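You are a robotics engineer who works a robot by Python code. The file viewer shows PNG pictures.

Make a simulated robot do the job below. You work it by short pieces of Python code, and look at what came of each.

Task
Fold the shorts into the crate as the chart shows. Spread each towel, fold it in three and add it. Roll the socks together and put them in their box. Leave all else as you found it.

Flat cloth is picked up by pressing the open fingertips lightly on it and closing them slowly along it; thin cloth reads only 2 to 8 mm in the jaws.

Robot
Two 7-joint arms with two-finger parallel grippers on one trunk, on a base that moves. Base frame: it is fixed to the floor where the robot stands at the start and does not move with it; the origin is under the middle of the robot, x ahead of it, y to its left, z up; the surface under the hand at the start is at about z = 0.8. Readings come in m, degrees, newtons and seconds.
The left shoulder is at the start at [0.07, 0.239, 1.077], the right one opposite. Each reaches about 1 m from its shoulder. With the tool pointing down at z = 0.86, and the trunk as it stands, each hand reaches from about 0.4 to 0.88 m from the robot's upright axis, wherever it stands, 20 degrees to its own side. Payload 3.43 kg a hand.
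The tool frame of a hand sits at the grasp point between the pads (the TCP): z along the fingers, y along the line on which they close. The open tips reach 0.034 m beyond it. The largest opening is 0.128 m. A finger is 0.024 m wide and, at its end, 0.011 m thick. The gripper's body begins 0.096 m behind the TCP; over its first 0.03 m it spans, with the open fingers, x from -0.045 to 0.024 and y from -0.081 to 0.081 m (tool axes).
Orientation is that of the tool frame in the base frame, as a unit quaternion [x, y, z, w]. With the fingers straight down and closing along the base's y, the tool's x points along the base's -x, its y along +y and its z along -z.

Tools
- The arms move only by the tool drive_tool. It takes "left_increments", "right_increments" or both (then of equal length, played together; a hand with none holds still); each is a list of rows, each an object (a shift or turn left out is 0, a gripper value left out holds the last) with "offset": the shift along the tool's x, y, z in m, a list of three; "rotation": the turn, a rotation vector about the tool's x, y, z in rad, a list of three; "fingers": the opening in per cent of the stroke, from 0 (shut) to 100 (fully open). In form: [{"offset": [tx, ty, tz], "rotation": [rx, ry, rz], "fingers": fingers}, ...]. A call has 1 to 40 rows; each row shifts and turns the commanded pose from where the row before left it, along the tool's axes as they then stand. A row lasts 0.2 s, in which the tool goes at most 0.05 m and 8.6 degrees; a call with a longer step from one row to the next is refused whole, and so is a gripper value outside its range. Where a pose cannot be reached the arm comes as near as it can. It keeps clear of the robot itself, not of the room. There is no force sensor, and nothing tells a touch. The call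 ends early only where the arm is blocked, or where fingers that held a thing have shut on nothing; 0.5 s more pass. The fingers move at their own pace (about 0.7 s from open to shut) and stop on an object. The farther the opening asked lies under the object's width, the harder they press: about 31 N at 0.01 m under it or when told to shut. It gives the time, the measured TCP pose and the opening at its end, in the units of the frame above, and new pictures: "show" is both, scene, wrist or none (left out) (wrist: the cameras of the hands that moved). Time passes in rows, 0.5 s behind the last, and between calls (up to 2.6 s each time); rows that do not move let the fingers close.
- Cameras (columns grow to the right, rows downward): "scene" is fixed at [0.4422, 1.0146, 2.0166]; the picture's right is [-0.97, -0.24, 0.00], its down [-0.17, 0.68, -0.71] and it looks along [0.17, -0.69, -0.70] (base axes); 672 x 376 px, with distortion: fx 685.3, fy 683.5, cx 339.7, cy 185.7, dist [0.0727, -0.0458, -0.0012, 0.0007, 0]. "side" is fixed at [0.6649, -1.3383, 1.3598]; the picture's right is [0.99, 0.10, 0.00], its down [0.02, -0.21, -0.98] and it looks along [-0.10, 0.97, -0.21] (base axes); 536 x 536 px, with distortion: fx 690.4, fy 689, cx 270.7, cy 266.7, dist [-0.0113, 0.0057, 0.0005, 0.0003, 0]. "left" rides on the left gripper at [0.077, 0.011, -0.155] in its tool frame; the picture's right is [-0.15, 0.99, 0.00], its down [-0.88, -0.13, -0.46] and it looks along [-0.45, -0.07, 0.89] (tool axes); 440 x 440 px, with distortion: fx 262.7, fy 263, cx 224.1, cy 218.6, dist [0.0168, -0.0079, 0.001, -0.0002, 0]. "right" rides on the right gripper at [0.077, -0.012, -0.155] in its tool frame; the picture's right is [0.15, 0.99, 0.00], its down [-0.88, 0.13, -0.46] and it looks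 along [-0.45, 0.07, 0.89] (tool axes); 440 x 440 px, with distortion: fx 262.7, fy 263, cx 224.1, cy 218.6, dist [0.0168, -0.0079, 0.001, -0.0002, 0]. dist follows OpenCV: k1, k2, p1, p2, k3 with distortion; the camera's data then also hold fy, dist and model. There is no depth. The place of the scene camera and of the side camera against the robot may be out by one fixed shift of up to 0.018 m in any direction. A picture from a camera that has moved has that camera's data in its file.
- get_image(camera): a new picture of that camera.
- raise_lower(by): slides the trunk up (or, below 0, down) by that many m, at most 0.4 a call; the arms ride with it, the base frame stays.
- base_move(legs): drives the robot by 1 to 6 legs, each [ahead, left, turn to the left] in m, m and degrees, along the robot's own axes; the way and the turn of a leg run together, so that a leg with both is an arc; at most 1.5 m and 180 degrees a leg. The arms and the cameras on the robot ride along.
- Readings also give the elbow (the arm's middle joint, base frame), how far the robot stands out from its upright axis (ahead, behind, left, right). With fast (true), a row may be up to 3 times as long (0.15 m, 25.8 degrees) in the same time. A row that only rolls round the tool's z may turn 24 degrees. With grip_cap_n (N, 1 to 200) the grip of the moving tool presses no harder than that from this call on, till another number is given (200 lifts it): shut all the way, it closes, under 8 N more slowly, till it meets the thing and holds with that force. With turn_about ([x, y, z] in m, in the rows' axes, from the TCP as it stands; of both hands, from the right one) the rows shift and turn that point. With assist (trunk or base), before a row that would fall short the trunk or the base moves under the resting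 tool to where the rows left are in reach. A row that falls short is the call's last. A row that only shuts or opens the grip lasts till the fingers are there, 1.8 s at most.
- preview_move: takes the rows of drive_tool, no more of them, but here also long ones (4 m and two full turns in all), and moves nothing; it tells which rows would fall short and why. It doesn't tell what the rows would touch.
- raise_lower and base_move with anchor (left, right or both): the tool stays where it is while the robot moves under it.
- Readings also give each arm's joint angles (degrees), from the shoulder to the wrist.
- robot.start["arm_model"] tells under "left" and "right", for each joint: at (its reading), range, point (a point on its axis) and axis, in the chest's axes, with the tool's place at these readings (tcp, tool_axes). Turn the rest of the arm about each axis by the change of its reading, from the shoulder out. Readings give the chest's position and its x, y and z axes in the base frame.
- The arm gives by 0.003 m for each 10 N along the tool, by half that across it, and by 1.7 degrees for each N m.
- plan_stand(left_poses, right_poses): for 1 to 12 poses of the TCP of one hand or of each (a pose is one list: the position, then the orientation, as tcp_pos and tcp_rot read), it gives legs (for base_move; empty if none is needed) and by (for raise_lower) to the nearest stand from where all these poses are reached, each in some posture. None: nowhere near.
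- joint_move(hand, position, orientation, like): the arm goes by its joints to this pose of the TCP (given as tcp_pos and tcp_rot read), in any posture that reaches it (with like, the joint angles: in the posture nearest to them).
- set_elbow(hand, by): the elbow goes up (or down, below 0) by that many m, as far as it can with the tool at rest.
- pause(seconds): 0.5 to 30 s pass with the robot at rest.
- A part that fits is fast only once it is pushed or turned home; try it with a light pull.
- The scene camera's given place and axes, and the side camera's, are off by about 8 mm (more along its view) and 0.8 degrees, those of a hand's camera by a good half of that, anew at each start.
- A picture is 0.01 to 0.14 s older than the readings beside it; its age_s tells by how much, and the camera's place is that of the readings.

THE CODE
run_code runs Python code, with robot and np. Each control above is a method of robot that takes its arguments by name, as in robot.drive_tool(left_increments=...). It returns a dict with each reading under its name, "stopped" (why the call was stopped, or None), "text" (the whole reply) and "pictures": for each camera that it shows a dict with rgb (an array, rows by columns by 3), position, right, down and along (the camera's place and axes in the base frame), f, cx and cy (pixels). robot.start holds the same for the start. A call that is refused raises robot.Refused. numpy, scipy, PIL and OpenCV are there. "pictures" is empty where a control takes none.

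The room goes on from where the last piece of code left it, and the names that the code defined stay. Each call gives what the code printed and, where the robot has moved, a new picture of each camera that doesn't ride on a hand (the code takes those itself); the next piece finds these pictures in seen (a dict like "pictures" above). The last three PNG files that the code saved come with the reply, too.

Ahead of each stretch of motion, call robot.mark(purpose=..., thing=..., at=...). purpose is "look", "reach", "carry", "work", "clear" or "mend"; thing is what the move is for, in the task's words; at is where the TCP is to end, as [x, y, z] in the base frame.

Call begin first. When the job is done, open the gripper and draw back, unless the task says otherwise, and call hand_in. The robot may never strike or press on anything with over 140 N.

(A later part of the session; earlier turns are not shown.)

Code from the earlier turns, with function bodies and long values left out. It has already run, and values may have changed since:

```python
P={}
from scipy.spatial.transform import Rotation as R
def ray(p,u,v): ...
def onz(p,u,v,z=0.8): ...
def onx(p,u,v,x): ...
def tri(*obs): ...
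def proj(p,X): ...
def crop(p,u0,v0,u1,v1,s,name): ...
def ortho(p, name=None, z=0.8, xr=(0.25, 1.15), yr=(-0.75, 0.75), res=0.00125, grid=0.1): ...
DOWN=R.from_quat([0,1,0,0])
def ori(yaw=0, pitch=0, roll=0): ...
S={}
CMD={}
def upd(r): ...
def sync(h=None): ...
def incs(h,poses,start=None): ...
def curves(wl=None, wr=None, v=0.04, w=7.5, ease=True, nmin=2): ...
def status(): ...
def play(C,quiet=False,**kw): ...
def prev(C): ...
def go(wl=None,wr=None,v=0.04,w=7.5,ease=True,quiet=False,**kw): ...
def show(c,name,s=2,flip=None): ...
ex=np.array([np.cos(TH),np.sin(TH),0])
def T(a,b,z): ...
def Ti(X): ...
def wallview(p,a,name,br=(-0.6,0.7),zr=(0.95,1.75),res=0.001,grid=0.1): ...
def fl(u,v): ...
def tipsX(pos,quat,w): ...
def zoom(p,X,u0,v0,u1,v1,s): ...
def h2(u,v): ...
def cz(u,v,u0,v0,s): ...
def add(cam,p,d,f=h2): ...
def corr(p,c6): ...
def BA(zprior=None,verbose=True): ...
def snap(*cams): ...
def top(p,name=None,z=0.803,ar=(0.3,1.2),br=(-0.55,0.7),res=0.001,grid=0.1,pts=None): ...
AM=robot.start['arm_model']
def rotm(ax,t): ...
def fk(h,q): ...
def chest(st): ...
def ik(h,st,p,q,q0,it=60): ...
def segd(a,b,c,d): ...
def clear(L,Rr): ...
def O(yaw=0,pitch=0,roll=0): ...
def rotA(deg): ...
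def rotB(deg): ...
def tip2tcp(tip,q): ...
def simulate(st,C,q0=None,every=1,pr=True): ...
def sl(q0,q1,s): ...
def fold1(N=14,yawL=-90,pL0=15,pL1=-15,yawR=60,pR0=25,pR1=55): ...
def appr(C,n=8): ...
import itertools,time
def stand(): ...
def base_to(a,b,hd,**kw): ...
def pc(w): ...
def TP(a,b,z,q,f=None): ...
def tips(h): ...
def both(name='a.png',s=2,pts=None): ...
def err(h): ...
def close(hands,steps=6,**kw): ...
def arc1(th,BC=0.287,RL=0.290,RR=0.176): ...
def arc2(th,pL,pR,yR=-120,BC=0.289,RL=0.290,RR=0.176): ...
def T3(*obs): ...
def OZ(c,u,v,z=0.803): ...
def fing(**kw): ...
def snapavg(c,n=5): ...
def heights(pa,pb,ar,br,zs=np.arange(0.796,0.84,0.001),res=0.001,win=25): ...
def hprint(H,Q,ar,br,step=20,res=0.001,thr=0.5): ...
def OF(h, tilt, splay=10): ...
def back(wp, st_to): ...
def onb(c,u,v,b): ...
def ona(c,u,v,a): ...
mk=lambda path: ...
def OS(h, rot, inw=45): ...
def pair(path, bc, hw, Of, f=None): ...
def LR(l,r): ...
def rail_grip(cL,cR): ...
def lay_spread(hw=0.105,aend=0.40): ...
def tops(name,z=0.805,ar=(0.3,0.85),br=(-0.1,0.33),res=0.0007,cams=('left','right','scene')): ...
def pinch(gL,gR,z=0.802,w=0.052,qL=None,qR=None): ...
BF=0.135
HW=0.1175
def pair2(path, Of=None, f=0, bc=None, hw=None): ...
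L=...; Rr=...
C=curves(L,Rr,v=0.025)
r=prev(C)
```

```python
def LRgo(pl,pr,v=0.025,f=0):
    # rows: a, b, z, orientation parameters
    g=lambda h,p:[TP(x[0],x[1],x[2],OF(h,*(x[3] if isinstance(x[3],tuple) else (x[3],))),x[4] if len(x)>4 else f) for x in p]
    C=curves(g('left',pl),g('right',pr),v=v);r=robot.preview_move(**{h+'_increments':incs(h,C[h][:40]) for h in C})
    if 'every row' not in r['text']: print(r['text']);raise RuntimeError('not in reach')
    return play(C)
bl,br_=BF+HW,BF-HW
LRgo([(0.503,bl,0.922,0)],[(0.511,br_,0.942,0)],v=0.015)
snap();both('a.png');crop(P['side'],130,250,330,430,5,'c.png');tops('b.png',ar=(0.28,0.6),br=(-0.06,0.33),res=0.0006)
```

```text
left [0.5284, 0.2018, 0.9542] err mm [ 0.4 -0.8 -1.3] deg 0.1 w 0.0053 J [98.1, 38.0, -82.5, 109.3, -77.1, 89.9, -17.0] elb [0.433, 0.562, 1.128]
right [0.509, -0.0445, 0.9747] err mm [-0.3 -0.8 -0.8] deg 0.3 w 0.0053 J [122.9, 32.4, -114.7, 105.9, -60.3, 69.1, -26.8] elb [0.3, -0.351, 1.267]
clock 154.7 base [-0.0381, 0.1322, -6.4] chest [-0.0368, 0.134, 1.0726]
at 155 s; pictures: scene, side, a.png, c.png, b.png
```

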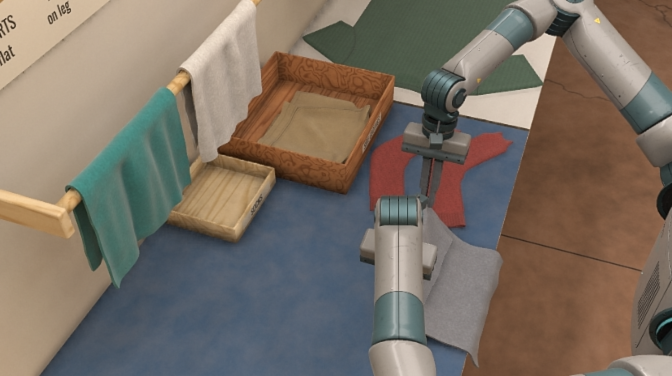

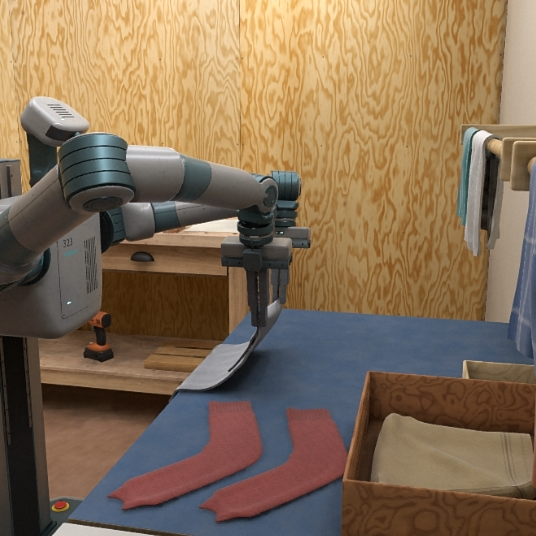

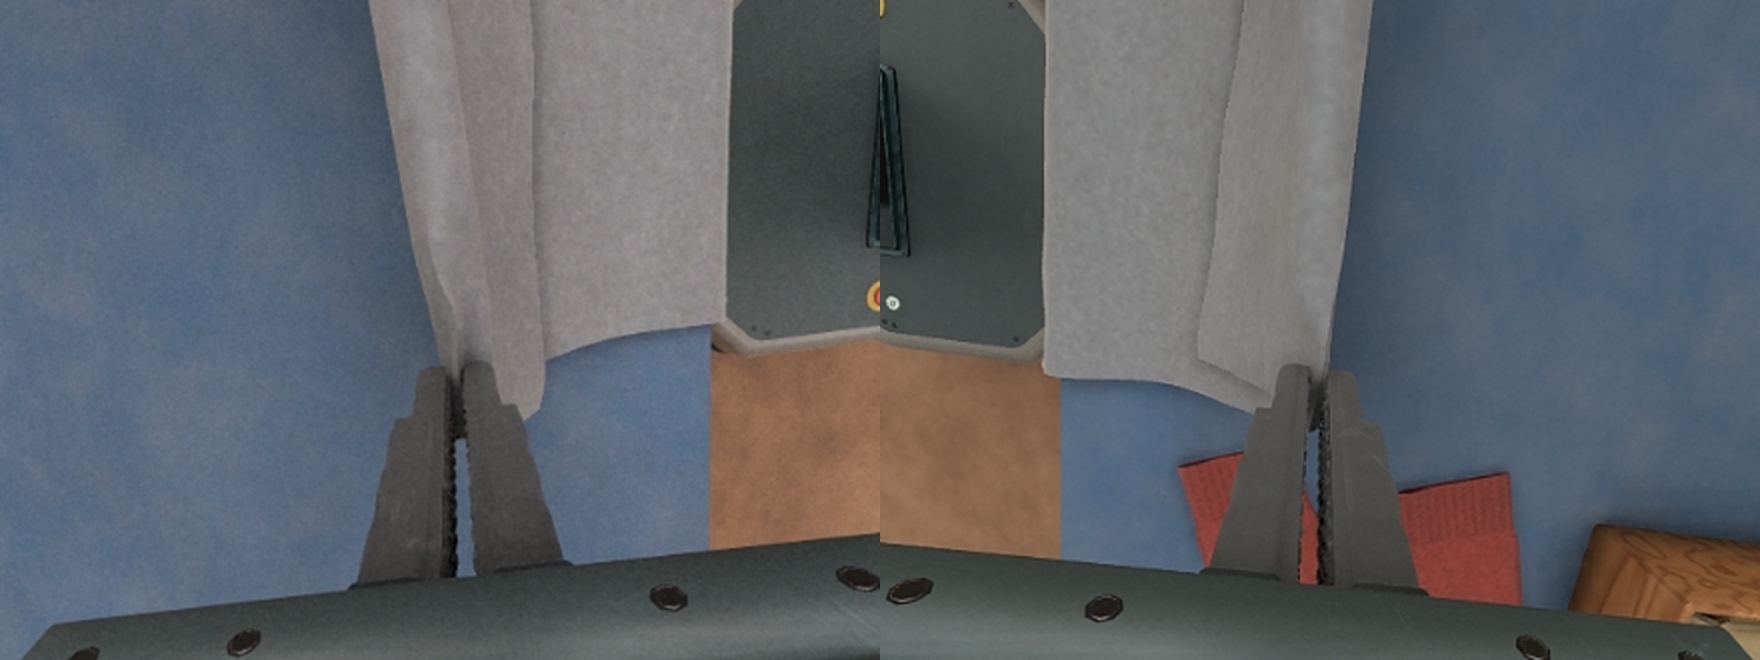

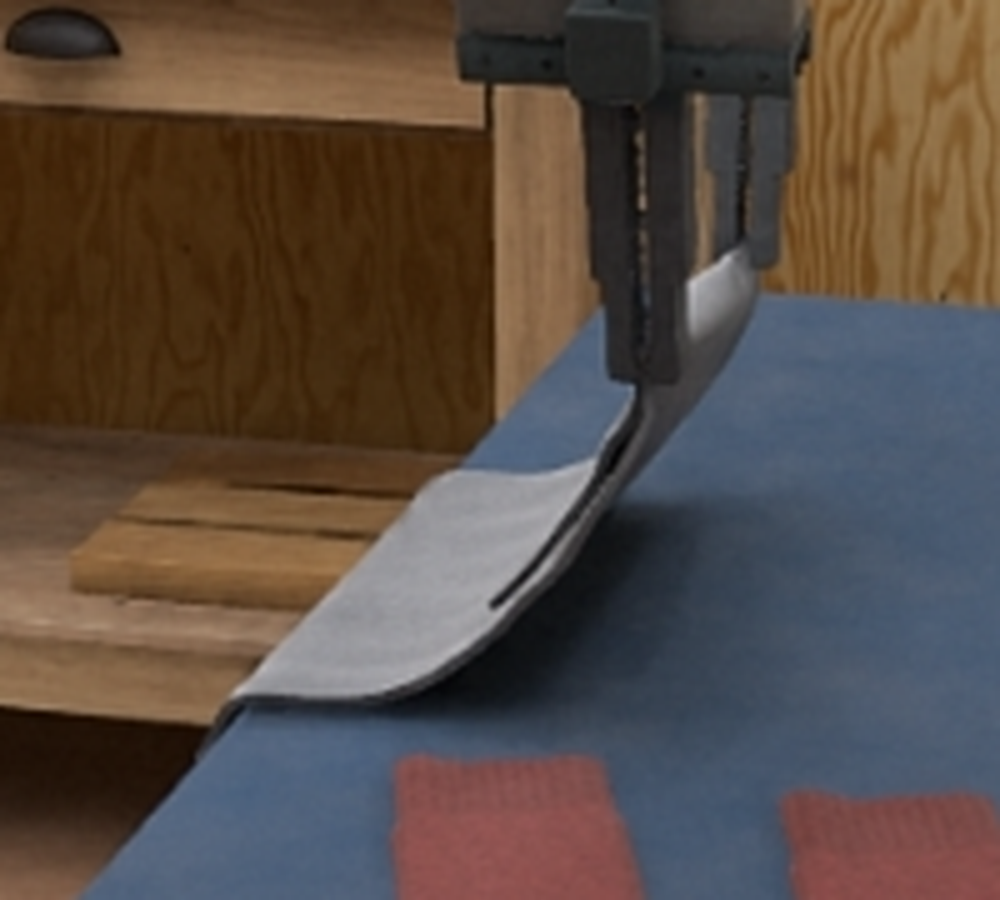

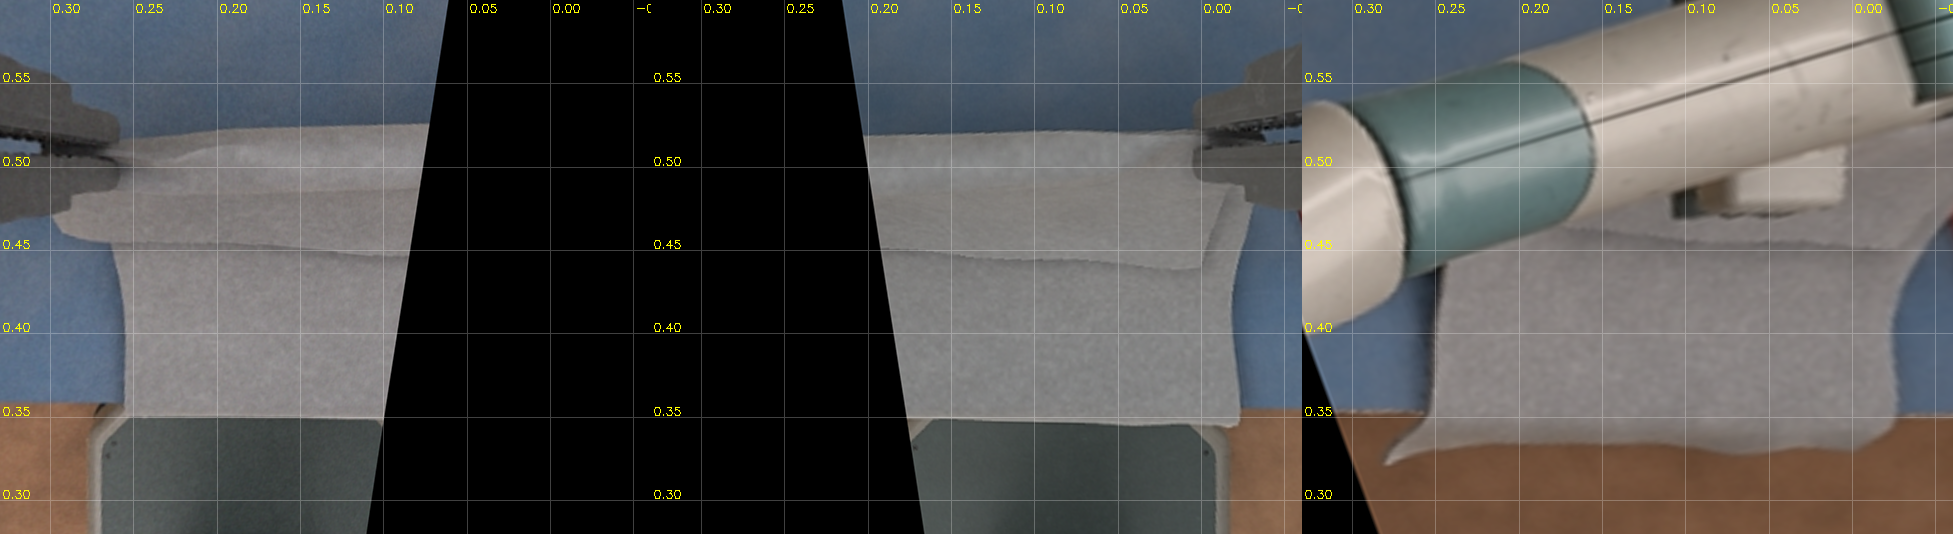

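```python
LRgo([(0.514,bl,0.928,5),(0.475,bl,0.928,22),(0.452,bl,0.915,32)],[(0.518,br_,0.946,5),(0.482,br_,0.942,22),(0.46,br_,0.927,32)],v=0.015)
snap();both('a.png');crop(P['side'],130,250,330,430,5,'c.png')
```

```text
left [0.4606, 0.2093, 0.9426] err mm [ 1.  -0.7 -0.8] deg 0.3 w 0.0053 J [99.1, 42.6, -85.4, 144.3, -110.5, 87.6, 10.0] elb [0.415, 0.592, 1.13]
right [0.4409, -0.0371, 0.9552] err mm [-0.  -0.9 -0.2] deg 0.3 w 0.0053 J [130.4, 35.3, -120.4, 141.9, -110.0, 59.4, 19.4] elb [0.264, -0.367, 1.298]
clock 157.5 base [-0.0381, 0.1322, -6.4] chest [-0.0377, 0.1341, 1.0735]
at 158 s; pictures: scene, side, a.png, c.png
```

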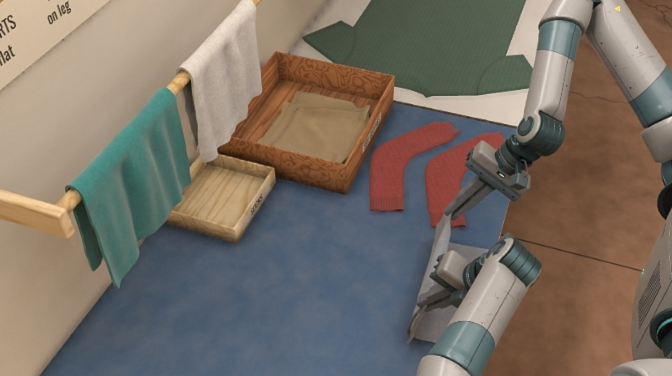

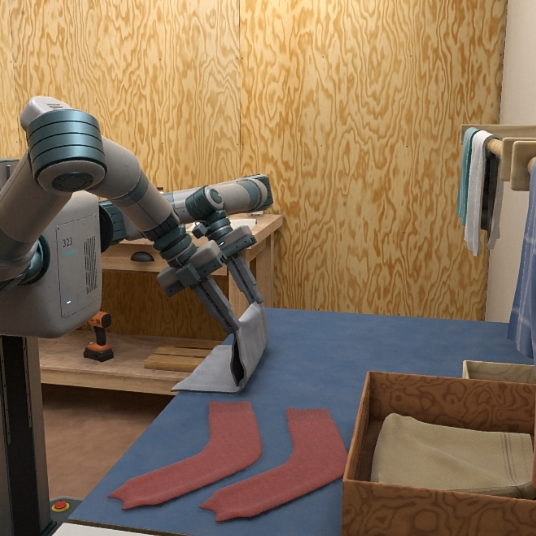

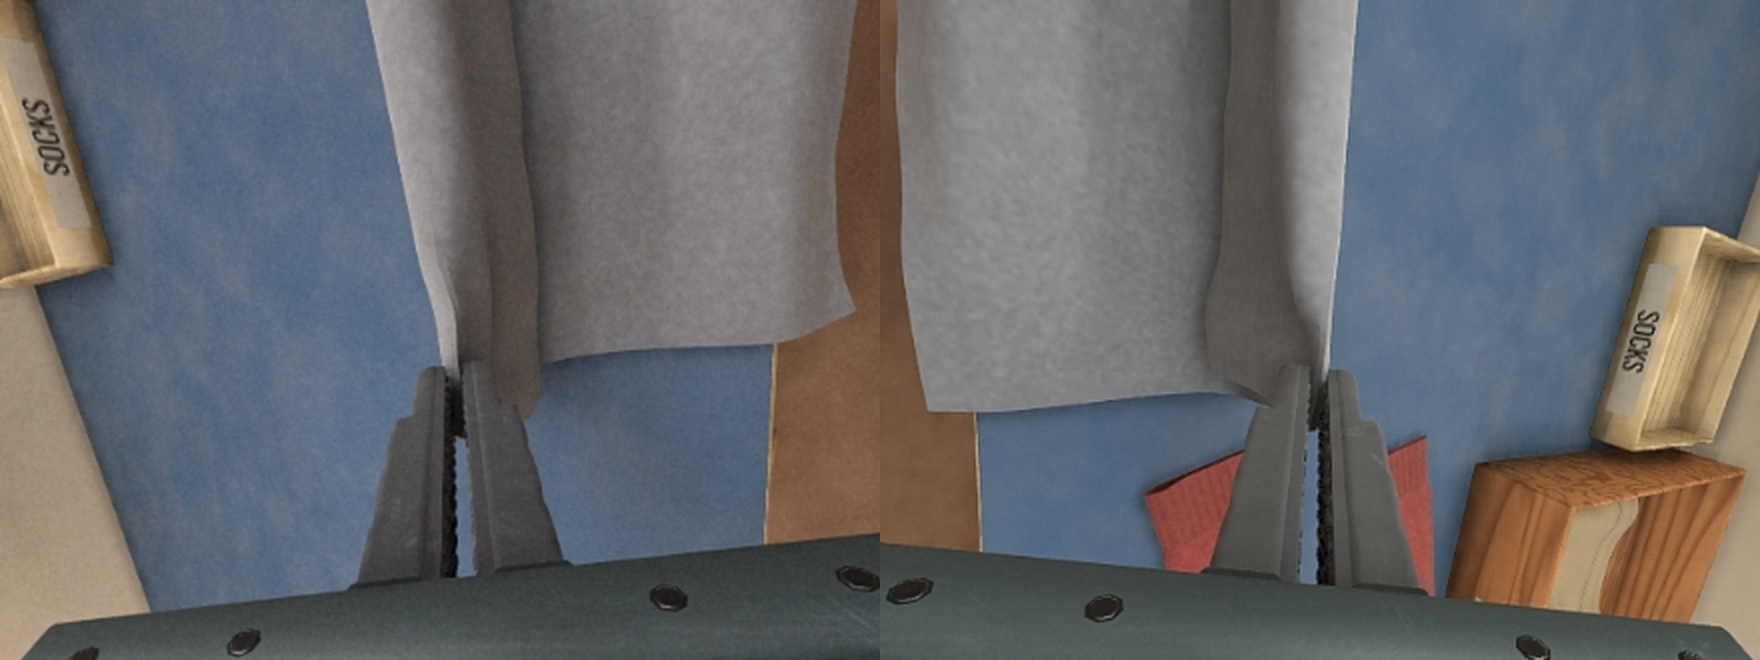

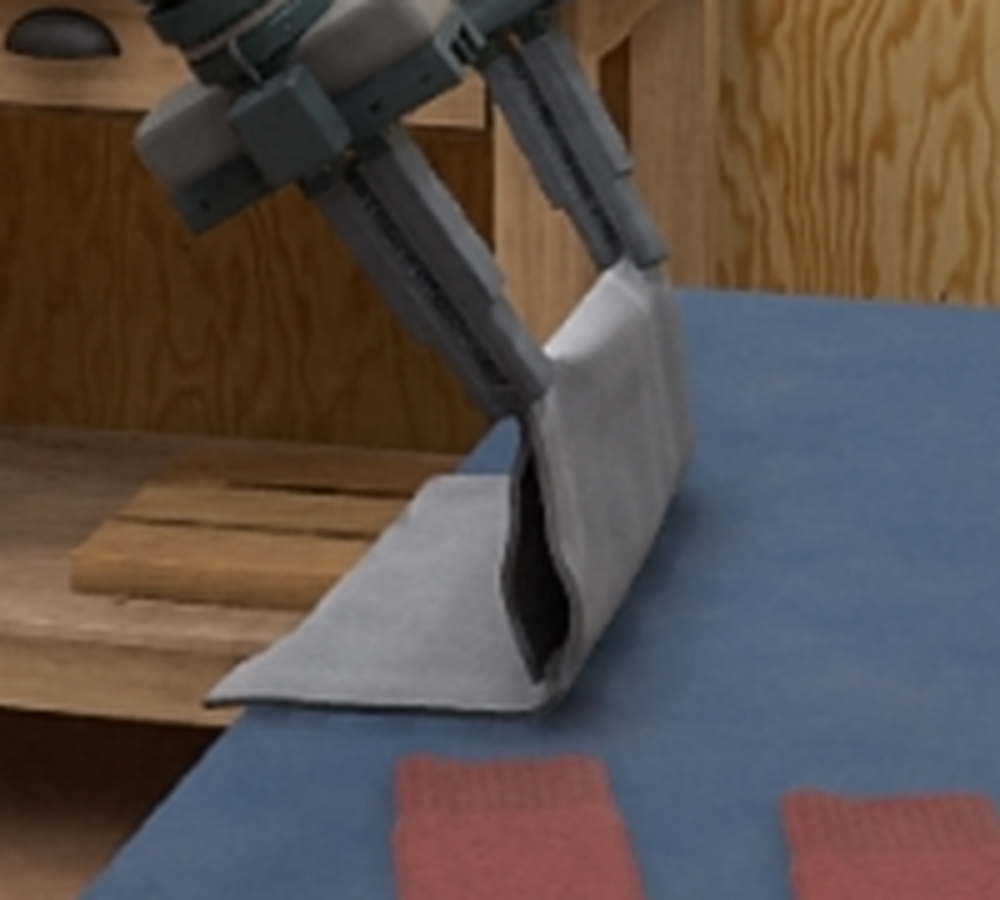

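```python
LRgo([(0.422,bl,0.895,24),(0.388,bl,0.86,17),(0.363,bl,0.826,13)],[(0.428,br_,0.903,24),(0.392,br_,0.864,17),(0.366,br_,0.826,13)],v=0.018)
snap();both('a.png');crop(P['side'],130,290,290,420,6,'c.png');tops('b.png',z=0.812,ar=(0.28,0.56),br=(-0.06,0.33),res=0.0006)
```

```text
left hand would fall short: row 5, 7, 9 (row 5: joint 4 at its end (1 is at the shoulder); short by 0.016 m and 2.0 degrees; the last pose is in reach with the trunk moved by -0.1 m; with assist the robot looks for a place from which the rows are in reach)
right hand would fall short: row 8 (row 8: joint 4 at its end (1 is at the shoulder); short by 0.018 m and 1.0 degrees; the last pose is in reach with the trunk moved by -0.1 m; with assist the robot looks for a place from which the rows are in reach)
Traceback (most recent call last):
  File "code55", line 2, in <module>
    LRgo([(0.422,bl,0.895,24),(0.388,bl,0.86,17),(0.363,bl,0.826,13)],[(0.428,br_,0.903,24),(0.392,br_,0.864,17),(0.366,br_,0.826,13)],v=0.018)
    ~~~~^^^^^^^^^^^^^^^^^^^^^^^^^^^^^^^^^^^^^^^^^^^^^^^^^^^^^^^^^^^^^^^^^^^^^^^^^^^^^^^^^^^^^^^^^^^^^^^^^^^^^^^^^^^^^^^^^^^^^^^^^^^^^^^^^^^^^^^
  File "code53", line 6, in LRgo
    if 'every row' not in r['text']: print(r['text']);raise RuntimeError('not in reach')
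                                                      ^^^^^^^^^^^^^^^^^^^^^^^^^^^^^^^^^^
RuntimeError: not in reach
at 158 s; pictures: scene, side
```

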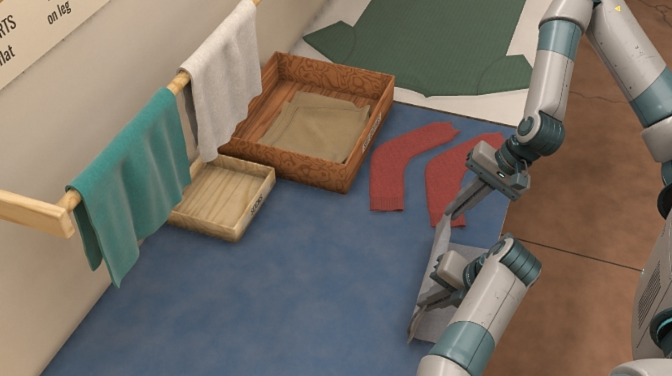

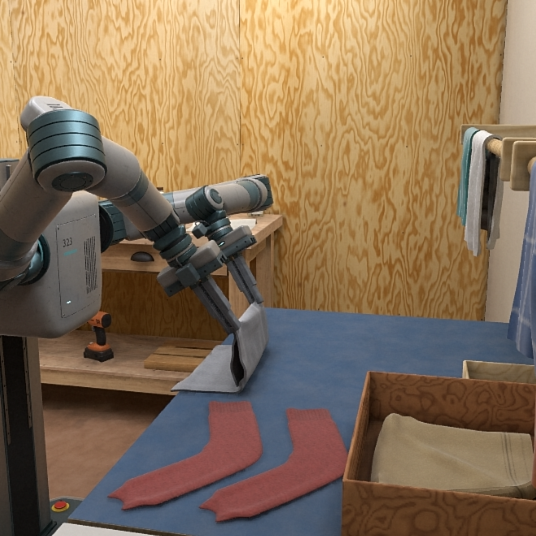

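```python
def mkC(pl,pr,v=0.025,f=0,w=7.5):
    g=lambda h,p:[TP(x[0],x[1],x[2],OF(h,*(x[3] if isinstance(x[3],tuple) else (x[3],))),x[4] if len(x)>4 else f) for x in p]
    return curves(g('left',pl),g('right',pr),v=v,w=w)
pl=[(0.422,bl,0.895,20),(0.388,bl,0.86,11),(0.363,bl,0.826,5)];pr=[(0.428,br_,0.903,20),(0.392,br_,0.864,11),(0.366,br_,0.826,5)]
prev(mkC(pl,pr,0.018))
ql=[(0.345,bl+0.01,0.85,(3,18)),(0.31,bl+0.04,0.84,(35,50)),(0.30,bl+0.05,0.80,(100,55)),(0.34,bl,0.80,(100,55)),(0.40,bl,0.98,(80,55))]
qr=[(x[0],2*BF-x[1],x[2],x[3]) for x in ql]
C=mkC(pl+ql,pr+qr,0.04);prev(C);q,w,c=simulate(stand(),C,every=3)
```

```text
8 rows: every row is in reach
33 rows: left hand would fall short: row 8, 9, 10, 11, 12, 13, 14, 15, 16, 17, 18, 19, 20, 21, 22, 23, 24, 25 (row 8: joint 4 at its end (1 is at the shoulder); short by 0.014 m and 6.0 degrees; the last pose is in reach with the trunk moved by 0.15 m; with assist the robot looks for a place from which the rows are in reach)
right hand would fall short: row 8, 9, 10, 11, 12, 13, 14, 15, 16, 17, 18, 19, 20, 21, 22, 23, 24, 25 (row 8: joint 4 at its end (1 is at the shoulder); short by 0.013 m and 6.0 degrees; the last pose is in reach with the trunk moved by 0.15 m; with assist the robot looks for a place from which the rows are in reach)
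0  l e0.000 [  99   43  -85  143 -107   86    8] el[0.35 0.64 1.13] r e0.000 [ 130   35 -121  140 -106   58   17] el[ 0.3  -0.34  1.3 ] clr 0.144
3  l e0.000 [ 95  44 -86 140 -94  83   7] el[0.35 0.64 1.1 ] r e0.000 [ 125   34 -122  139  -91   53    9] el[ 0.32 -0.33  1.27] clr 0.144
6  l e0.002 [ 91  54 -85 144 -89  73   0] el[0.3  0.69 1.08] r e0.000 [ 122   45 -123  144  -89   47    3] el[ 0.29 -0.4   1.23] clr 0.214
9  l e0.046 [ 130   62 -141  144  -90   31  -25] el[0.2  0.73 1.2 ] r e0.048 [ 129   57 -140  144  -94   29  -19] el[ 0.23 -0.46  1.21] clr 0.295
12  l e0.051 [ 124   82 -147  144  -85   19  -62] el[0.1  0.79 1.1 ] r e0.056 [ 122   76 -147  144  -92   15  -53] el[ 0.13 -0.52  1.12] clr 0.349
15  l e0.046 [ 109   89 -147  144  -56    4 -120] el[0.05 0.79 1.06] r e0.052 [  92   85 -131  144 -127    1  -49] el[ 0.07 -0.54  1.06] clr 0.349
18  l e0.052 [ 108  100 -147  144  -25    8 -172] el[-0.03  0.79  1.03] r e0.032 [  72   83 -128  144  -92  -21 -114] el[ 0.08 -0.54  1.03] clr 0.349
21  l e0.090 [ 114  117 -147  144  -41   21 -172] el[-0.13  0.76  0.97] r e0.000 [  67   78 -135  143  -98  -39 -132] el[ 0.11 -0.53  1.01] clr 0.349
24  l e0.103 [ 136  147 -147  142  -59   50 -167] el[-0.21  0.62  0.8 ] r e0.000 [  62   72 -134  136 -110  -51 -136] el[ 0.14 -0.51  0.98] clr 0.349
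27  l e0.142 [ 147  147 -147  144  -73   53 -142] el[-0.15  0.62  0.77] r e0.000 [  66   65 -128  138  -91  -45 -141] el[ 0.19 -0.49  0.97] clr 0.349
30  l e0.111 [ 166  147 -147  144  -75   64 -119] el[-0.04  0.61  0.73] r e0.019 [  90   69 -131  144  -72  -32 -133] el[ 0.19 -0.51  1.05] clr 0.345
32  l e0.111 [ 170  147 -147  144  -75   63 -112] el[-0.02  0.61  0.72] r e0.041 [ 122   69 -147  144  -72  -24 -112] el[ 0.17 -0.51  1.14] clr 0.349
at 158 s; pictures: scene, side
```

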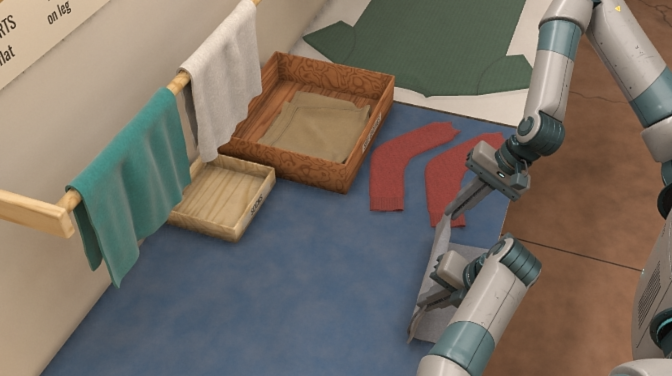

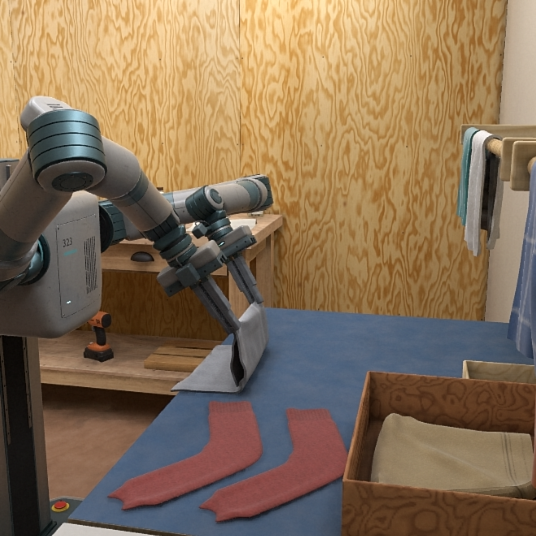

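```python
def sim_stand_change(st0,st1,q,n=6):
    for s in np.linspace(0,1,n+1)[1:]:
        st=tuple(np.array(st0)*(1-s)+np.array(st1)*s);q,w,c=simulate(st,{h:[CMD[h]] for h in CMD},q,pr=False)
    return q
q0={h:np.radians(S[h+'_joint angles']) for h in CMD}
for a,z,sp in itertools.product([-0.22,-0.30,-0.36],[1.073,0.95],[12,25]):
    st=(a,0.127,0,z);q=sim_stand_change(stand(),st,q0)
    pl=[(0.422,bl,0.895,45),(0.385,bl,0.858,(62,10)),(0.355,bl,0.822,(78,12)),(0.31,bl,0.81,(88,sp)),(0.30,bl,0.795,(98,sp)),(0.345,bl,0.80,(98,sp)),(0.38,bl,0.90,(75,sp)),(0.40,bl,1.03,(50,sp))]
    pr=[(x[0],2*BF-x[1],x[2],x[3]) for x in pl]
    C=mkC(pl,pr,0.03,w=6);q2,w,c=simulate(st,C,q,pr=False);print(st,sp,round(w,3),round(c,3))
    if (a,sp)==(-0.30,12): simulate(st,C,q,every=4)
```

```text
(-0.22, 0.127, 0, 1.073) 12 0.152 -0.004
(-0.22, 0.127, 0, 1.073) 25 0.183 -0.012
(-0.22, 0.127, 0, 0.95) 12 0.117 0.019
(-0.22, 0.127, 0, 0.95) 25 0.143 0.11
(-0.3, 0.127, 0, 1.073) 12 0.128 0.078
0  l e0.000 [  94   36  -88  103 -114   71  -23] el[0.13 0.59 1.1 ] r e0.000 [ 120   28 -125  101 -101   45  -13] el[ 0.12 -0.29  1.25] clr 0.144
4  l e0.000 [  83   42  -94  126 -157   74    0] el[0.1  0.63 1.03] r e0.000 [ 109   32 -127  126 -159   65   28] el[ 0.13 -0.32  1.18] clr 0.144
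8  l e0.000 [   2  -23    7  131 -164   57 -123] el[-0.19  0.2   0.68] r e0.082 [ 108    2 -147  132 -164  102   63] el[ 0.18 -0.11  1.18] clr 0.098
12  l e0.000 [  -7  -11   -1  121 -144   23 -135] el[-0.25  0.29  0.65] r e0.125 [ 100   -3 -147  125 -164  115   64] el[ 0.19 -0.07  1.12] clr 0.078
16  l e0.025 [  15  -23   12  131 -164   72 -121] el[-0.1  0.2  0.7] r e0.060 [ 120    8 -147  131 -164   85   60] el[ 0.15 -0.16  1.26] clr 0.132
20  l e0.000 [  49    8  -17  126 -162  111  -65] el[0.11 0.42 0.82] r e0.000 [ 140   21 -147  125 -151   42   45] el[ 0.05 -0.25  1.37] clr 0.153
22  l e0.000 [  62   15  -24  119 -147  115  -51] el[0.15 0.47 0.9 ] r e0.000 [ 146   20 -147  118 -125   29   24] el[ 0.02 -0.24  1.4 ] clr 0.153
(-0.3, 0.127, 0, 1.073) 25 0.176 0.105
(-0.3, 0.127, 0, 0.95) 12 0.09 0.094
0  l e0.000 [ 104   34  -83   97 -103   78  -28] el[0.13 0.58 1.05] r e0.000 [ 128   28 -119   95  -84   53  -27] el[ 0.09 -0.29  1.18] clr 0.144
4  l e0.000 [  97   42  -89  127 -139   76   -4] el[0.1  0.63 0.99] r e0.000 [ 126   32 -126  126 -141   58   22] el[ 0.08 -0.32  1.16] clr 0.144
8  l e0.029 [  17  -23   11  140 -164   79 -119] el[-0.09  0.2   0.58] r e0.051 [ 126    7 -147  140 -164   92   63] el[ 0.13 -0.15  1.18] clr 0.140
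12  l e0.000 [   3  -20    3  135 -158   47 -126] el[-0.18  0.22  0.55] r e0.089 [ 115   -2 -147  136 -164  115   66] el[ 0.17 -0.08  1.11] clr 0.094
16  l e0.052 [  32  -23   16  136 -164   92 -117] el[0.01 0.21 0.63] r e0.029 [ 136   15 -147  135 -164   71   56] el[ 0.07 -0.21  1.24] clr 0.172
20  l e0.000 [  70   17  -26  120 -145  114  -49] el[0.17 0.48 0.84] r e0.000 [ 154   20 -147  119 -125   29   25] el[-0.03 -0.24  1.31] clr 0.153
22  l e0.000 [  81   20  -31  109 -132  115  -42] el[0.18 0.49 0.92] r e0.000 [ 157   19 -147  109  -83   25  -14] el[-0.05 -0.23  1.32] clr 0.153
(-0.3, 0.127, 0, 0.95) 25 0.046 0.025
(-0.36, 0.127, 0, 1.073) 12 0.11 0.023
(-0.36, 0.127, 0, 1.073) 25 0.065 0.026
(-0.36, 0.127, 0, 0.95) 12 0.098 0.021
(-0.36, 0.127, 0, 0.95) 25 0.046 0.144
at 158 s; pictures: none, as the robot has not moved
```

```python
for h in('left','right'):
    tp,Rt,pts,axs=fk(h,np.zeros(7));print(h,tp.round(3),Rt.round(2).tolist());print(pts.round(3).tolist());print(axs.round(2).tolist())
```

```text
left [ 0.07  0.24 -1.  ] [[-1.0, 0.0, 0.0], [0.0, 1.0, 0.0], [-0.0, 0.0, -1.0]]
[[0.067, 0.163, 0.001], [0.067, 0.239, 0.001], [0.068, 0.239, -0.128], [0.101, 0.239, -0.428], [0.069, 0.239, -0.536], [0.069, 0.239, -0.764], [0.07, 0.239, -0.819]]
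[[0.0, -1.0, -0.0], [1.0, -0.0, 0.0], [-0.0, -0.0, 1.0], [-0.0, -1.0, -0.0], [-0.0, -0.0, 1.0], [-0.0, -1.0, -0.0], [-0.0, -0.0, 1.0]]
right [ 0.07  -0.239 -1.001] [[-1.0, 0.0, 0.0], [0.0, 1.0, 0.0], [-0.0, 0.0, -1.0]]
[[0.067, -0.164, 0.0], [0.067, -0.24, 0.0], [0.067, -0.24, -0.128], [0.101, -0.24, -0.428], [0.069, -0.24, -0.536], [0.069, -0.24, -0.765], [0.069, -0.24, -0.82]]
[[0.0, -1.0, -0.0], [-1.0, -0.0, -0.0], [0.0, 0.0, -1.0], [0.0, -1.0, -0.0], [0.0, 0.0, -1.0], [-0.0, -1.0, -0.0], [0.0, 0.0, -1.0]]
at 158 s; pictures: none, as the robot has not moved
```

```python
import warnings;warnings.filterwarnings('ignore')
RG=np.array(AM['left']['range']);PSI=np.radians(np.arange(-180,180,4))
E_=np.array([0.033,0,-0.429]);F_=np.array([-0.033,0,-0.336]);Q4=np.radians(np.arange(12,160,0.1))
W4=E_+R.from_rotvec(np.outer(-Q4,[0,1,0])).apply(F_);D4=np.linalg.norm(W4,axis=1)
def aik(h,st,p,q):
    s=1 if h=='left' else -1;c,Rc=chest(st);sh=np.array([0.070,s*0.2395,-0.002])
    Rd=Rc.T@q.as_matrix();w=Rc.T@(np.array(p)-c)-Rd[:,2]*0.236-sh;d=np.linalg.norm(w)
    if d>D4[0] or d<D4[-1]: return None
    i=np.argmin(abs(D4-d));q4=Q4[i];u=w/d
    Ra=R.align_vectors([u,[0,0,-1]],[W4[i]/D4[i],E_/0.43],weights=[1e6,1])[0]
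    Rs=R.from_rotvec(np.outer(PSI,u))*Ra
    e=Rs.as_euler('YXZ');A=np.stack([-e[:,0],s*e[:,1],s*e[:,2]],1)
    A2=np.stack([A[:,0]+np.pi,np.pi-A[:,1],A[:,2]+np.pi],1)
    Rw=(Rs*R.from_rotvec([0,-q4,0])).inv()*R.from_matrix(Rd)*DOWN.inv()
    e=Rw.as_euler('ZYZ');B=np.stack([s*e[:,0],-e[:,1],s*e[:,2]],1);B2=np.stack([B[:,0]+np.pi,-B[:,1],B[:,2]+np.pi],1)
    out=np.concatenate([np.c_[a,np.full(len(PSI),q4),b] for a in(A,A2) for b in(B,B2)])
    out=(np.degrees(out)+180)%360-180
    el=np.tile((Rs.apply(E_)+sh)@Rc.T+c,(4,1))
    m=np.minimum(out-RG[:,0],RG[:,1]-out).min(1)
    return out,m,el
def track(h,sts,poses,q0,step=35,elz=0.0):
    # widest-margin continuous joint path; returns the worst margin and the joints
    prevq=np.array([q0],float);best=np.array([99.]);cost=np.zeros(1);hist=[]
    for k,(p,q,_) in enumerate(poses):
        r=aik(h,sts[k] if isinstance(sts,list) else sts,p,q)
        if r is None: return -99,k,None
        J,m,el=r;ok=(m>0)&((el[:,2]>elz)|(el@ex<0.25));J,m=J[ok],m[ok]
        if not len(J): return -98,k,None
        D=np.abs(J[:,None]-prevq[None]).max(2);sc=np.where(D<step,np.minimum(best[None],np.minimum(m,15)[:,None])-1e-4*(cost[None]+D**2/10),-1e3)
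        j=sc.argmax(1);keep=sc.max(1)>-500
        if not keep.any(): return -97,k,None
        best=np.minimum(best[j],np.minimum(m,15))[keep];cost=(cost[j]+D[np.arange(len(J)),j]**2/10)[keep];prevq=J[keep];hist.append((prevq,j[keep]))
    i=np.argmax(best-1e-4*cost);mm=best[i];out=[]
    for J,j in hist[::-1]: out.append(J[i]);i=j[i]
    return mm,len(poses),np.array(out[::-1])
for h in('left','right'):
    J,m,el=aik(h,stand(),*CMD[h][:2]);i=np.abs(J-np.array(S[h+'_joint angles'])).max(1).argmin();print(J[i].round(),S[h+'_joint angles'])
for a,z,sp in itertools.product([-0.15,-0.25,-0.35],[1.073,0.92],[15,35,55]):
    st=(a,0.127,0,z)
    pl=[(0.422,bl,0.895,30),(0.385,bl,0.858,(30,10)),(0.36,bl,0.824,(30,10)),(0.32,bl+0.02,0.83,(55,sp)),(0.30,bl+0.02,0.795,(95,sp)),(0.345,bl,0.80,(95,sp)),(0.38,bl,0.90,(75,sp)),(0.40,bl,1.03,(50,sp))]
    pr=[(x[0],2*BF-x[1],x[2],x[3]) for x in pl];C=mkC(pl,pr,0.03,w=6);res=[]
    for h in C:
        sts=[tuple(np.array(stand())*(1-s)+np.array(st)*s) for s in np.linspace(0,1,7)[1:]]+[st]*len(C[h])
        mm,k,J=track(h,sts,[CMD[h]]*6+C[h],S[h+'_joint angles']);res.append((round(float(mm),1),k,None if J is None else J[-9].round().astype(int).tolist()))
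    print(st,sp,res)
```

```text
[  98.   43.  -83.  145. -110.   89.    9.] [99.1, 42.6, -85.4, 144.3, -110.5, 87.6, 10.0]
[ 131.   34. -121.  142. -110.   59.   20.] [130.4, 35.3, -120.4, 141.9, -110.0, 59.4, 19.4]
(-0.15, 0.127, 0, 1.073) 15 [(-98.0, 11, None), (-98.0, 11, None)]
(-0.15, 0.127, 0, 1.073) 35 [(-98.0, 11, None), (-98.0, 11, None)]
(-0.15, 0.127, 0, 1.073) 55 [(-98.0, 11, None), (-98.0, 11, None)]
(-0.15, 0.127, 0, 0.92) 15 [(-98.0, 12, None), (-98.0, 12, None)]
(-0.15, 0.127, 0, 0.92) 35 [(-98.0, 12, None), (-98.0, 12, None)]
(-0.15, 0.127, 0, 0.92) 55 [(-98.0, 13, None), (-98.0, 13, None)]
(-0.25, 0.127, 0, 1.073) 15 [(-98.0, 15, None), (-98.0, 15, None)]
(-0.25, 0.127, 0, 1.073) 35 [(4.3, 35, [4, 31, -19, 128, -149, 27, -86]), (3.8, 35, [4, 28, -19, 128, -150, 29, -88])]
(-0.25, 0.127, 0, 1.073) 55 [(4.7, 38, [41, 60, -70, 115, -127, -10, -83]), (7.3, 38, [44, 58, -73, 116, -111, -10, -99])]
(-0.25, 0.127, 0, 0.92) 15 [(-98.0, 15, None), (-98.0, 15, None)]
(-0.25, 0.127, 0, 0.92) 35 [(-98.0, 18, None), (-98.0, 18, None)]
(-0.25, 0.127, 0, 0.92) 55 [(5.8, 38, [22, 31, -5, 127, -103, 51, -108]), (8.5, 38, [32, 51, -32, 127, -109, 25, -92])]
(-0.35, 0.127, 0, 1.073) 15 [(-97.0, 16, None), (-97.0, 16, None)]
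(-0.35, 0.127, 0, 1.073) 35 [(7.5, 35, [21, 35, -31, 112, -151, 20, -76]), (10.1, 35, [20, 32, -30, 112, -151, 22, -79])]
(-0.35, 0.127, 0, 1.073) 55 [(7.5, 38, [21, 5, 12, 98, -102, 71, -147]), (10.1, 38, [21, 4, 10, 99, -103, 69, -147])]
(-0.35, 0.127, 0, 0.92) 15 [(-97.0, 18, None), (-97.0, 18, None)]
(-0.35, 0.127, 0, 0.92) 35 [(8.5, 35, [37, 41, -34, 123, -152, 37, -60]), (11.2, 35, [33, 32, -25, 123, -147, 44, -72])]
(-0.35, 0.127, 0, 0.92) 55 [(8.5, 38, [32, 12, 5, 109, -105, 70, -123]), (11.2, 38, [32, 14, 1, 109, -106, 66, -121])]
at 158 s; pictures: none, as the robot has not moved
```

```python
for a,z,t,sp in itertools.product([-0.18,-0.23],[1.073],[45,52],[10,22]):
    st=(a,0.127,0,z)
    pl=[(0.422,bl,0.895,36),(0.385,bl,0.858,(42,10)),(0.358,bl,0.822,(t,10)),(0.335,bl,0.82,(t,sp)),(0.345,bl,0.795,(t,sp)),(0.352,bl,0.812,(t,sp)),(0.39,bl,0.90,(t-10,sp)),(0.42,bl,1.05,(20,sp))]
    pr=[(x[0],2*BF-x[1],x[2],x[3]) for x in pl];C=mkC(pl,pr,0.02,w=5)
    q=sim_stand_change(stand(),st,q0);q2,w,c=simulate(st,C,q,pr=False)
    qq,_,_=simulate(st,{h:C[h][:len(C[h])*4//10] for h in C},q,pr=False)
    print(st,t,sp,round(w,3),round(c,3),{h:np.degrees(qq[h]).round().astype(int).tolist() for h in qq})
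```

```text
(-0.18, 0.127, 0, 1.073) 45 10 0.031 0.128 {'left': [104, 35, -123, 144, -148, 76, 30], 'right': [116, 22, -138, 144, -152, 69, 48]}
(-0.18, 0.127, 0, 1.073) 45 22 0.027 0.14 {'left': [102, 45, -121, 144, -153, 64, 21], 'right': [114, 33, -137, 144, -159, 61, 40]}
(-0.18, 0.127, 0, 1.073) 52 10 0.045 0.117 {'left': [106, 29, -133, 144, -160, 80, 40], 'right': [114, 17, -142, 144, -160, 78, 56]}
(-0.18, 0.127, 0, 1.073) 52 22 0.04 0.134 {'left': [92, 46, -116, 144, -164, 70, 19], 'right': [94, 42, -118, 144, -164, 73, 23]}
(-0.23, 0.127, 0, 1.073) 45 10 0.0 0.144 {'left': [82, 43, -96, 142, -148, 85, 8], 'right': [108, 32, -127, 141, -150, 72, 33]}
(-0.23, 0.127, 0, 1.073) 45 22 0.0 0.143 {'left': [81, 50, -94, 141, -148, 72, 3], 'right': [108, 39, -127, 140, -156, 62, 29]}
(-0.23, 0.127, 0, 1.073) 52 10 0.0 0.144 {'left': [79, 43, -98, 144, -160, 88, 10], 'right': [104, 31, -128, 143, -161, 81, 36]}
(-0.23, 0.127, 0, 1.073) 52 22 0.0 0.143 {'left': [79, 49, -97, 143, -161, 74, 6], 'right': [95, 42, -118, 143, -164, 72, 22]}
at 158 s; pictures: none, as the robot has not moved
```

```python
keep={h:CMD[h] for h in CMD}
base_to(-0.255,0.13,0,anchor='both');status();print(tips('left'),tips('right'))
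LRgo([(0.422,bl,0.895,38),(0.388,bl,0.86,43),(0.360,bl,0.826,46)],[(0.428,br_,0.903,38),(0.392,br_,0.864,43),(0.363,br_,0.826,46)],v=0.018)
snap();both('a.png');crop(P['side'],130,290,290,420,6,'c.png');tops('b.png',z=0.812,ar=(0.28,0.56),br=(-0.06,0.33),res=0.0006)
```

```text
stopped None stand [-0.255  0.128  0.3    1.073]
left [0.4613, 0.2102, 0.9427] err mm [0. 0. 0.] deg 0.0 w 0.0053 J [95.5, 37.6, -86.7, 108.6, -110.9, 74.9, -19.0] elb [0.234, 0.585, 1.11]
right [0.4429, -0.036, 0.9547] err mm [0. 0. 0.] deg 0.0 w 0.0053 J [122.5, 30.4, -123.5, 106.5, -97.9, 48.4, -12.6] elb [0.114, -0.315, 1.2641]
clock 163.0 base [-0.2392, 0.1551, -5.9] chest [-0.2365, 0.1578, 1.0731]
[0.4536 0.2529 0.9143] [0.4619 0.0179 0.9263]
left [0.362, 0.2201, 0.8494] err mm [ 0.1 -0.5  0.1] deg 0.2 w 0.005 J [82.6, 42.4, -92.8, 134.7, -145.9, 80.5, 2.9] elb [0.215, 0.617, 1.029]
right [0.3386, -0.0252, 0.8494] err mm [ 0.4 -0.1  0.1] deg 0.3 w 0.0053 J [106.5, 35.6, -122.3, 134.0, -147.5, 67.4, 23.9] elb [0.131, -0.351, 1.161]
clock 165.8 base [-0.2391, 0.1551, -5.9] chest [-0.237, 0.1578, 1.0734]
at 166 s; pictures: scene, side, a.png, c.png, b.png
```

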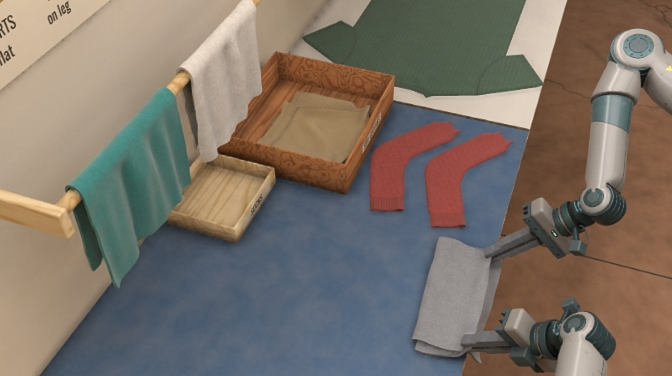

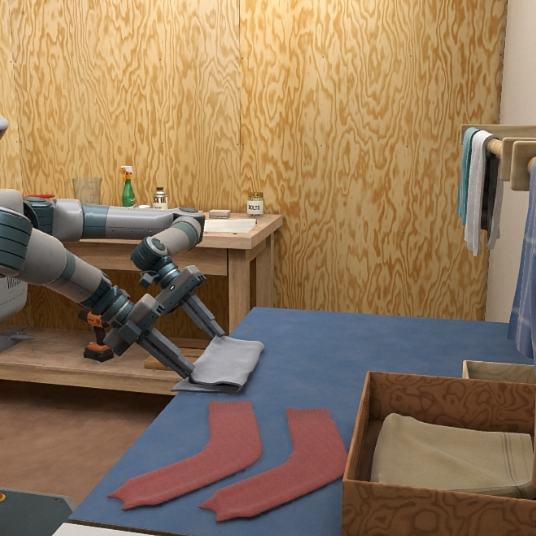

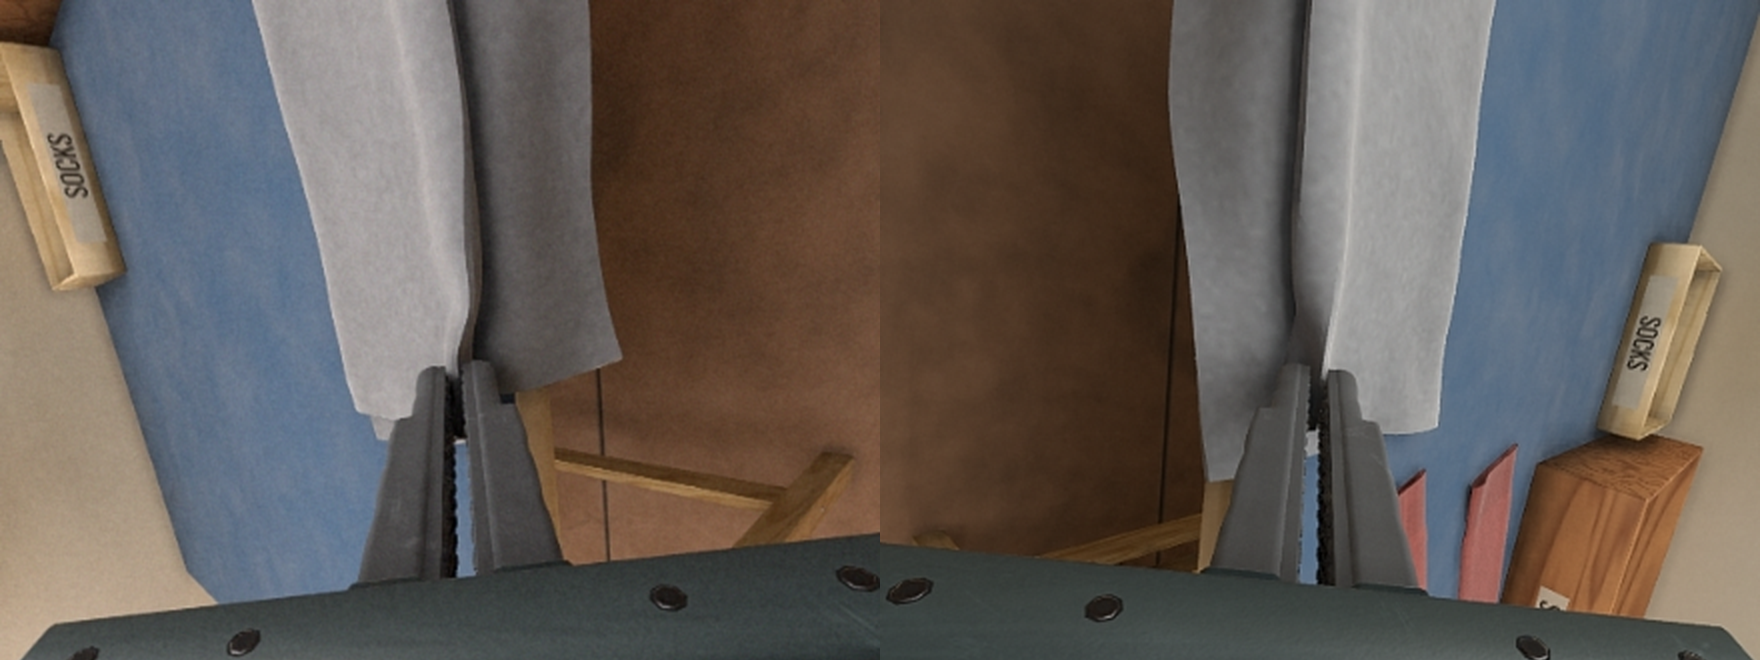

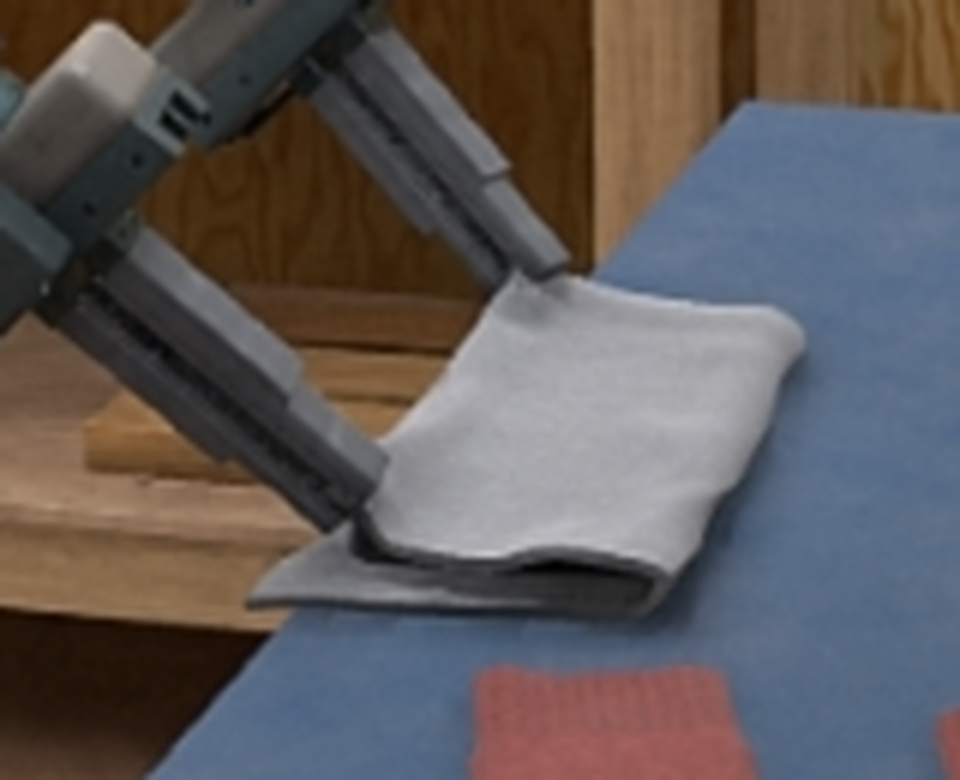

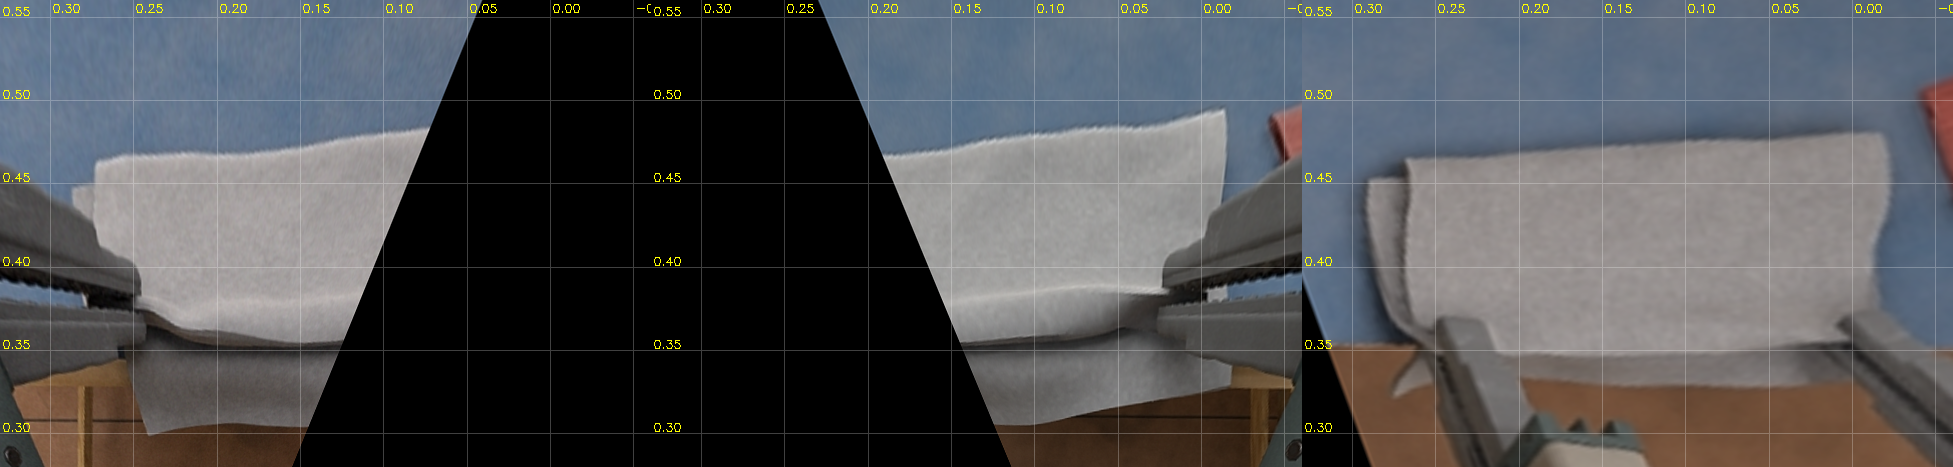

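```python
print('tail L',T3((P['left'],*h2(622,358)),(P['scene'],479,366)),'tail R',T3((P['right'],*h2(1207-880,481)),(P['side'],*cz(246,602,130,290,6))))
LRgo([(0.348,bl,0.823,46)],[(0.350,br_,0.823,46)],v=0.01)
robot.mark(purpose='reach',thing='the folded grey towel, all three layers at the overhang',at=list(T(0.332,0.24,0.84)))
fing(left=16,right=16)
LRgo([(0.325,bl,0.835,46,24),(0.322,0.243,0.825,46,60)],[(0.327,br_,0.835,46,24),(0.322,0.014,0.825,46,60)],v=0.015)
snap();both('a.png');crop(P['side'],130,290,290,420,6,'c.png');crop(P['scene'],390,210,560,376,6,'b.png')
```

```text
tail L (array([0.3253, 0.2519, 0.7641]), [0.0016, 0.0016]) tail R (array([ 0.3355, -0.0225,  0.8017]), [0.0007, 0.0007])
left [0.3503, 0.2215, 0.8462] err mm [ 0.4 -0.4 -0.1] deg 0.2 w 0.005 J [82.6, 42.5, -93.9, 136.5, -147.0, 81.7, 4.6] elb [0.215, 0.617, 1.028]
right [0.3252, -0.0242, 0.8461] err mm [-0.1 -0.5 -0.2] deg 0.3 w 0.0053 J [105.7, 35.8, -122.2, 136.2, -148.6, 69.5, 25.0] elb [0.132, -0.352, 1.156]
clock 167.0 base [-0.2391, 0.1551, -5.9] chest [-0.2371, 0.1578, 1.074]
left [0.3232, 0.2146, 0.8486] err mm [ 0.1 -0.7  0.3] deg 0.2 w 0.0767 J [82.1, 40.7, -93.7, 140.7, -147.8, 86.8, 7.7] elb [0.221, 0.606, 1.023]
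right [0.2973, -0.0244, 0.8477] err mm [ 0.3 -0.3 -0.6] deg 0.3 w 0.077 J [106.0, 36.0, -122.8, 141.1, -150.1, 73.3, 28.0] elb [0.13, -0.353, 1.156]
clock 169.1 base [-0.2391, 0.155, -5.9] chest [-0.2371, 0.1576, 1.0722]
at 169 s; pictures: scene, side, a.png, c.png, b.png
```

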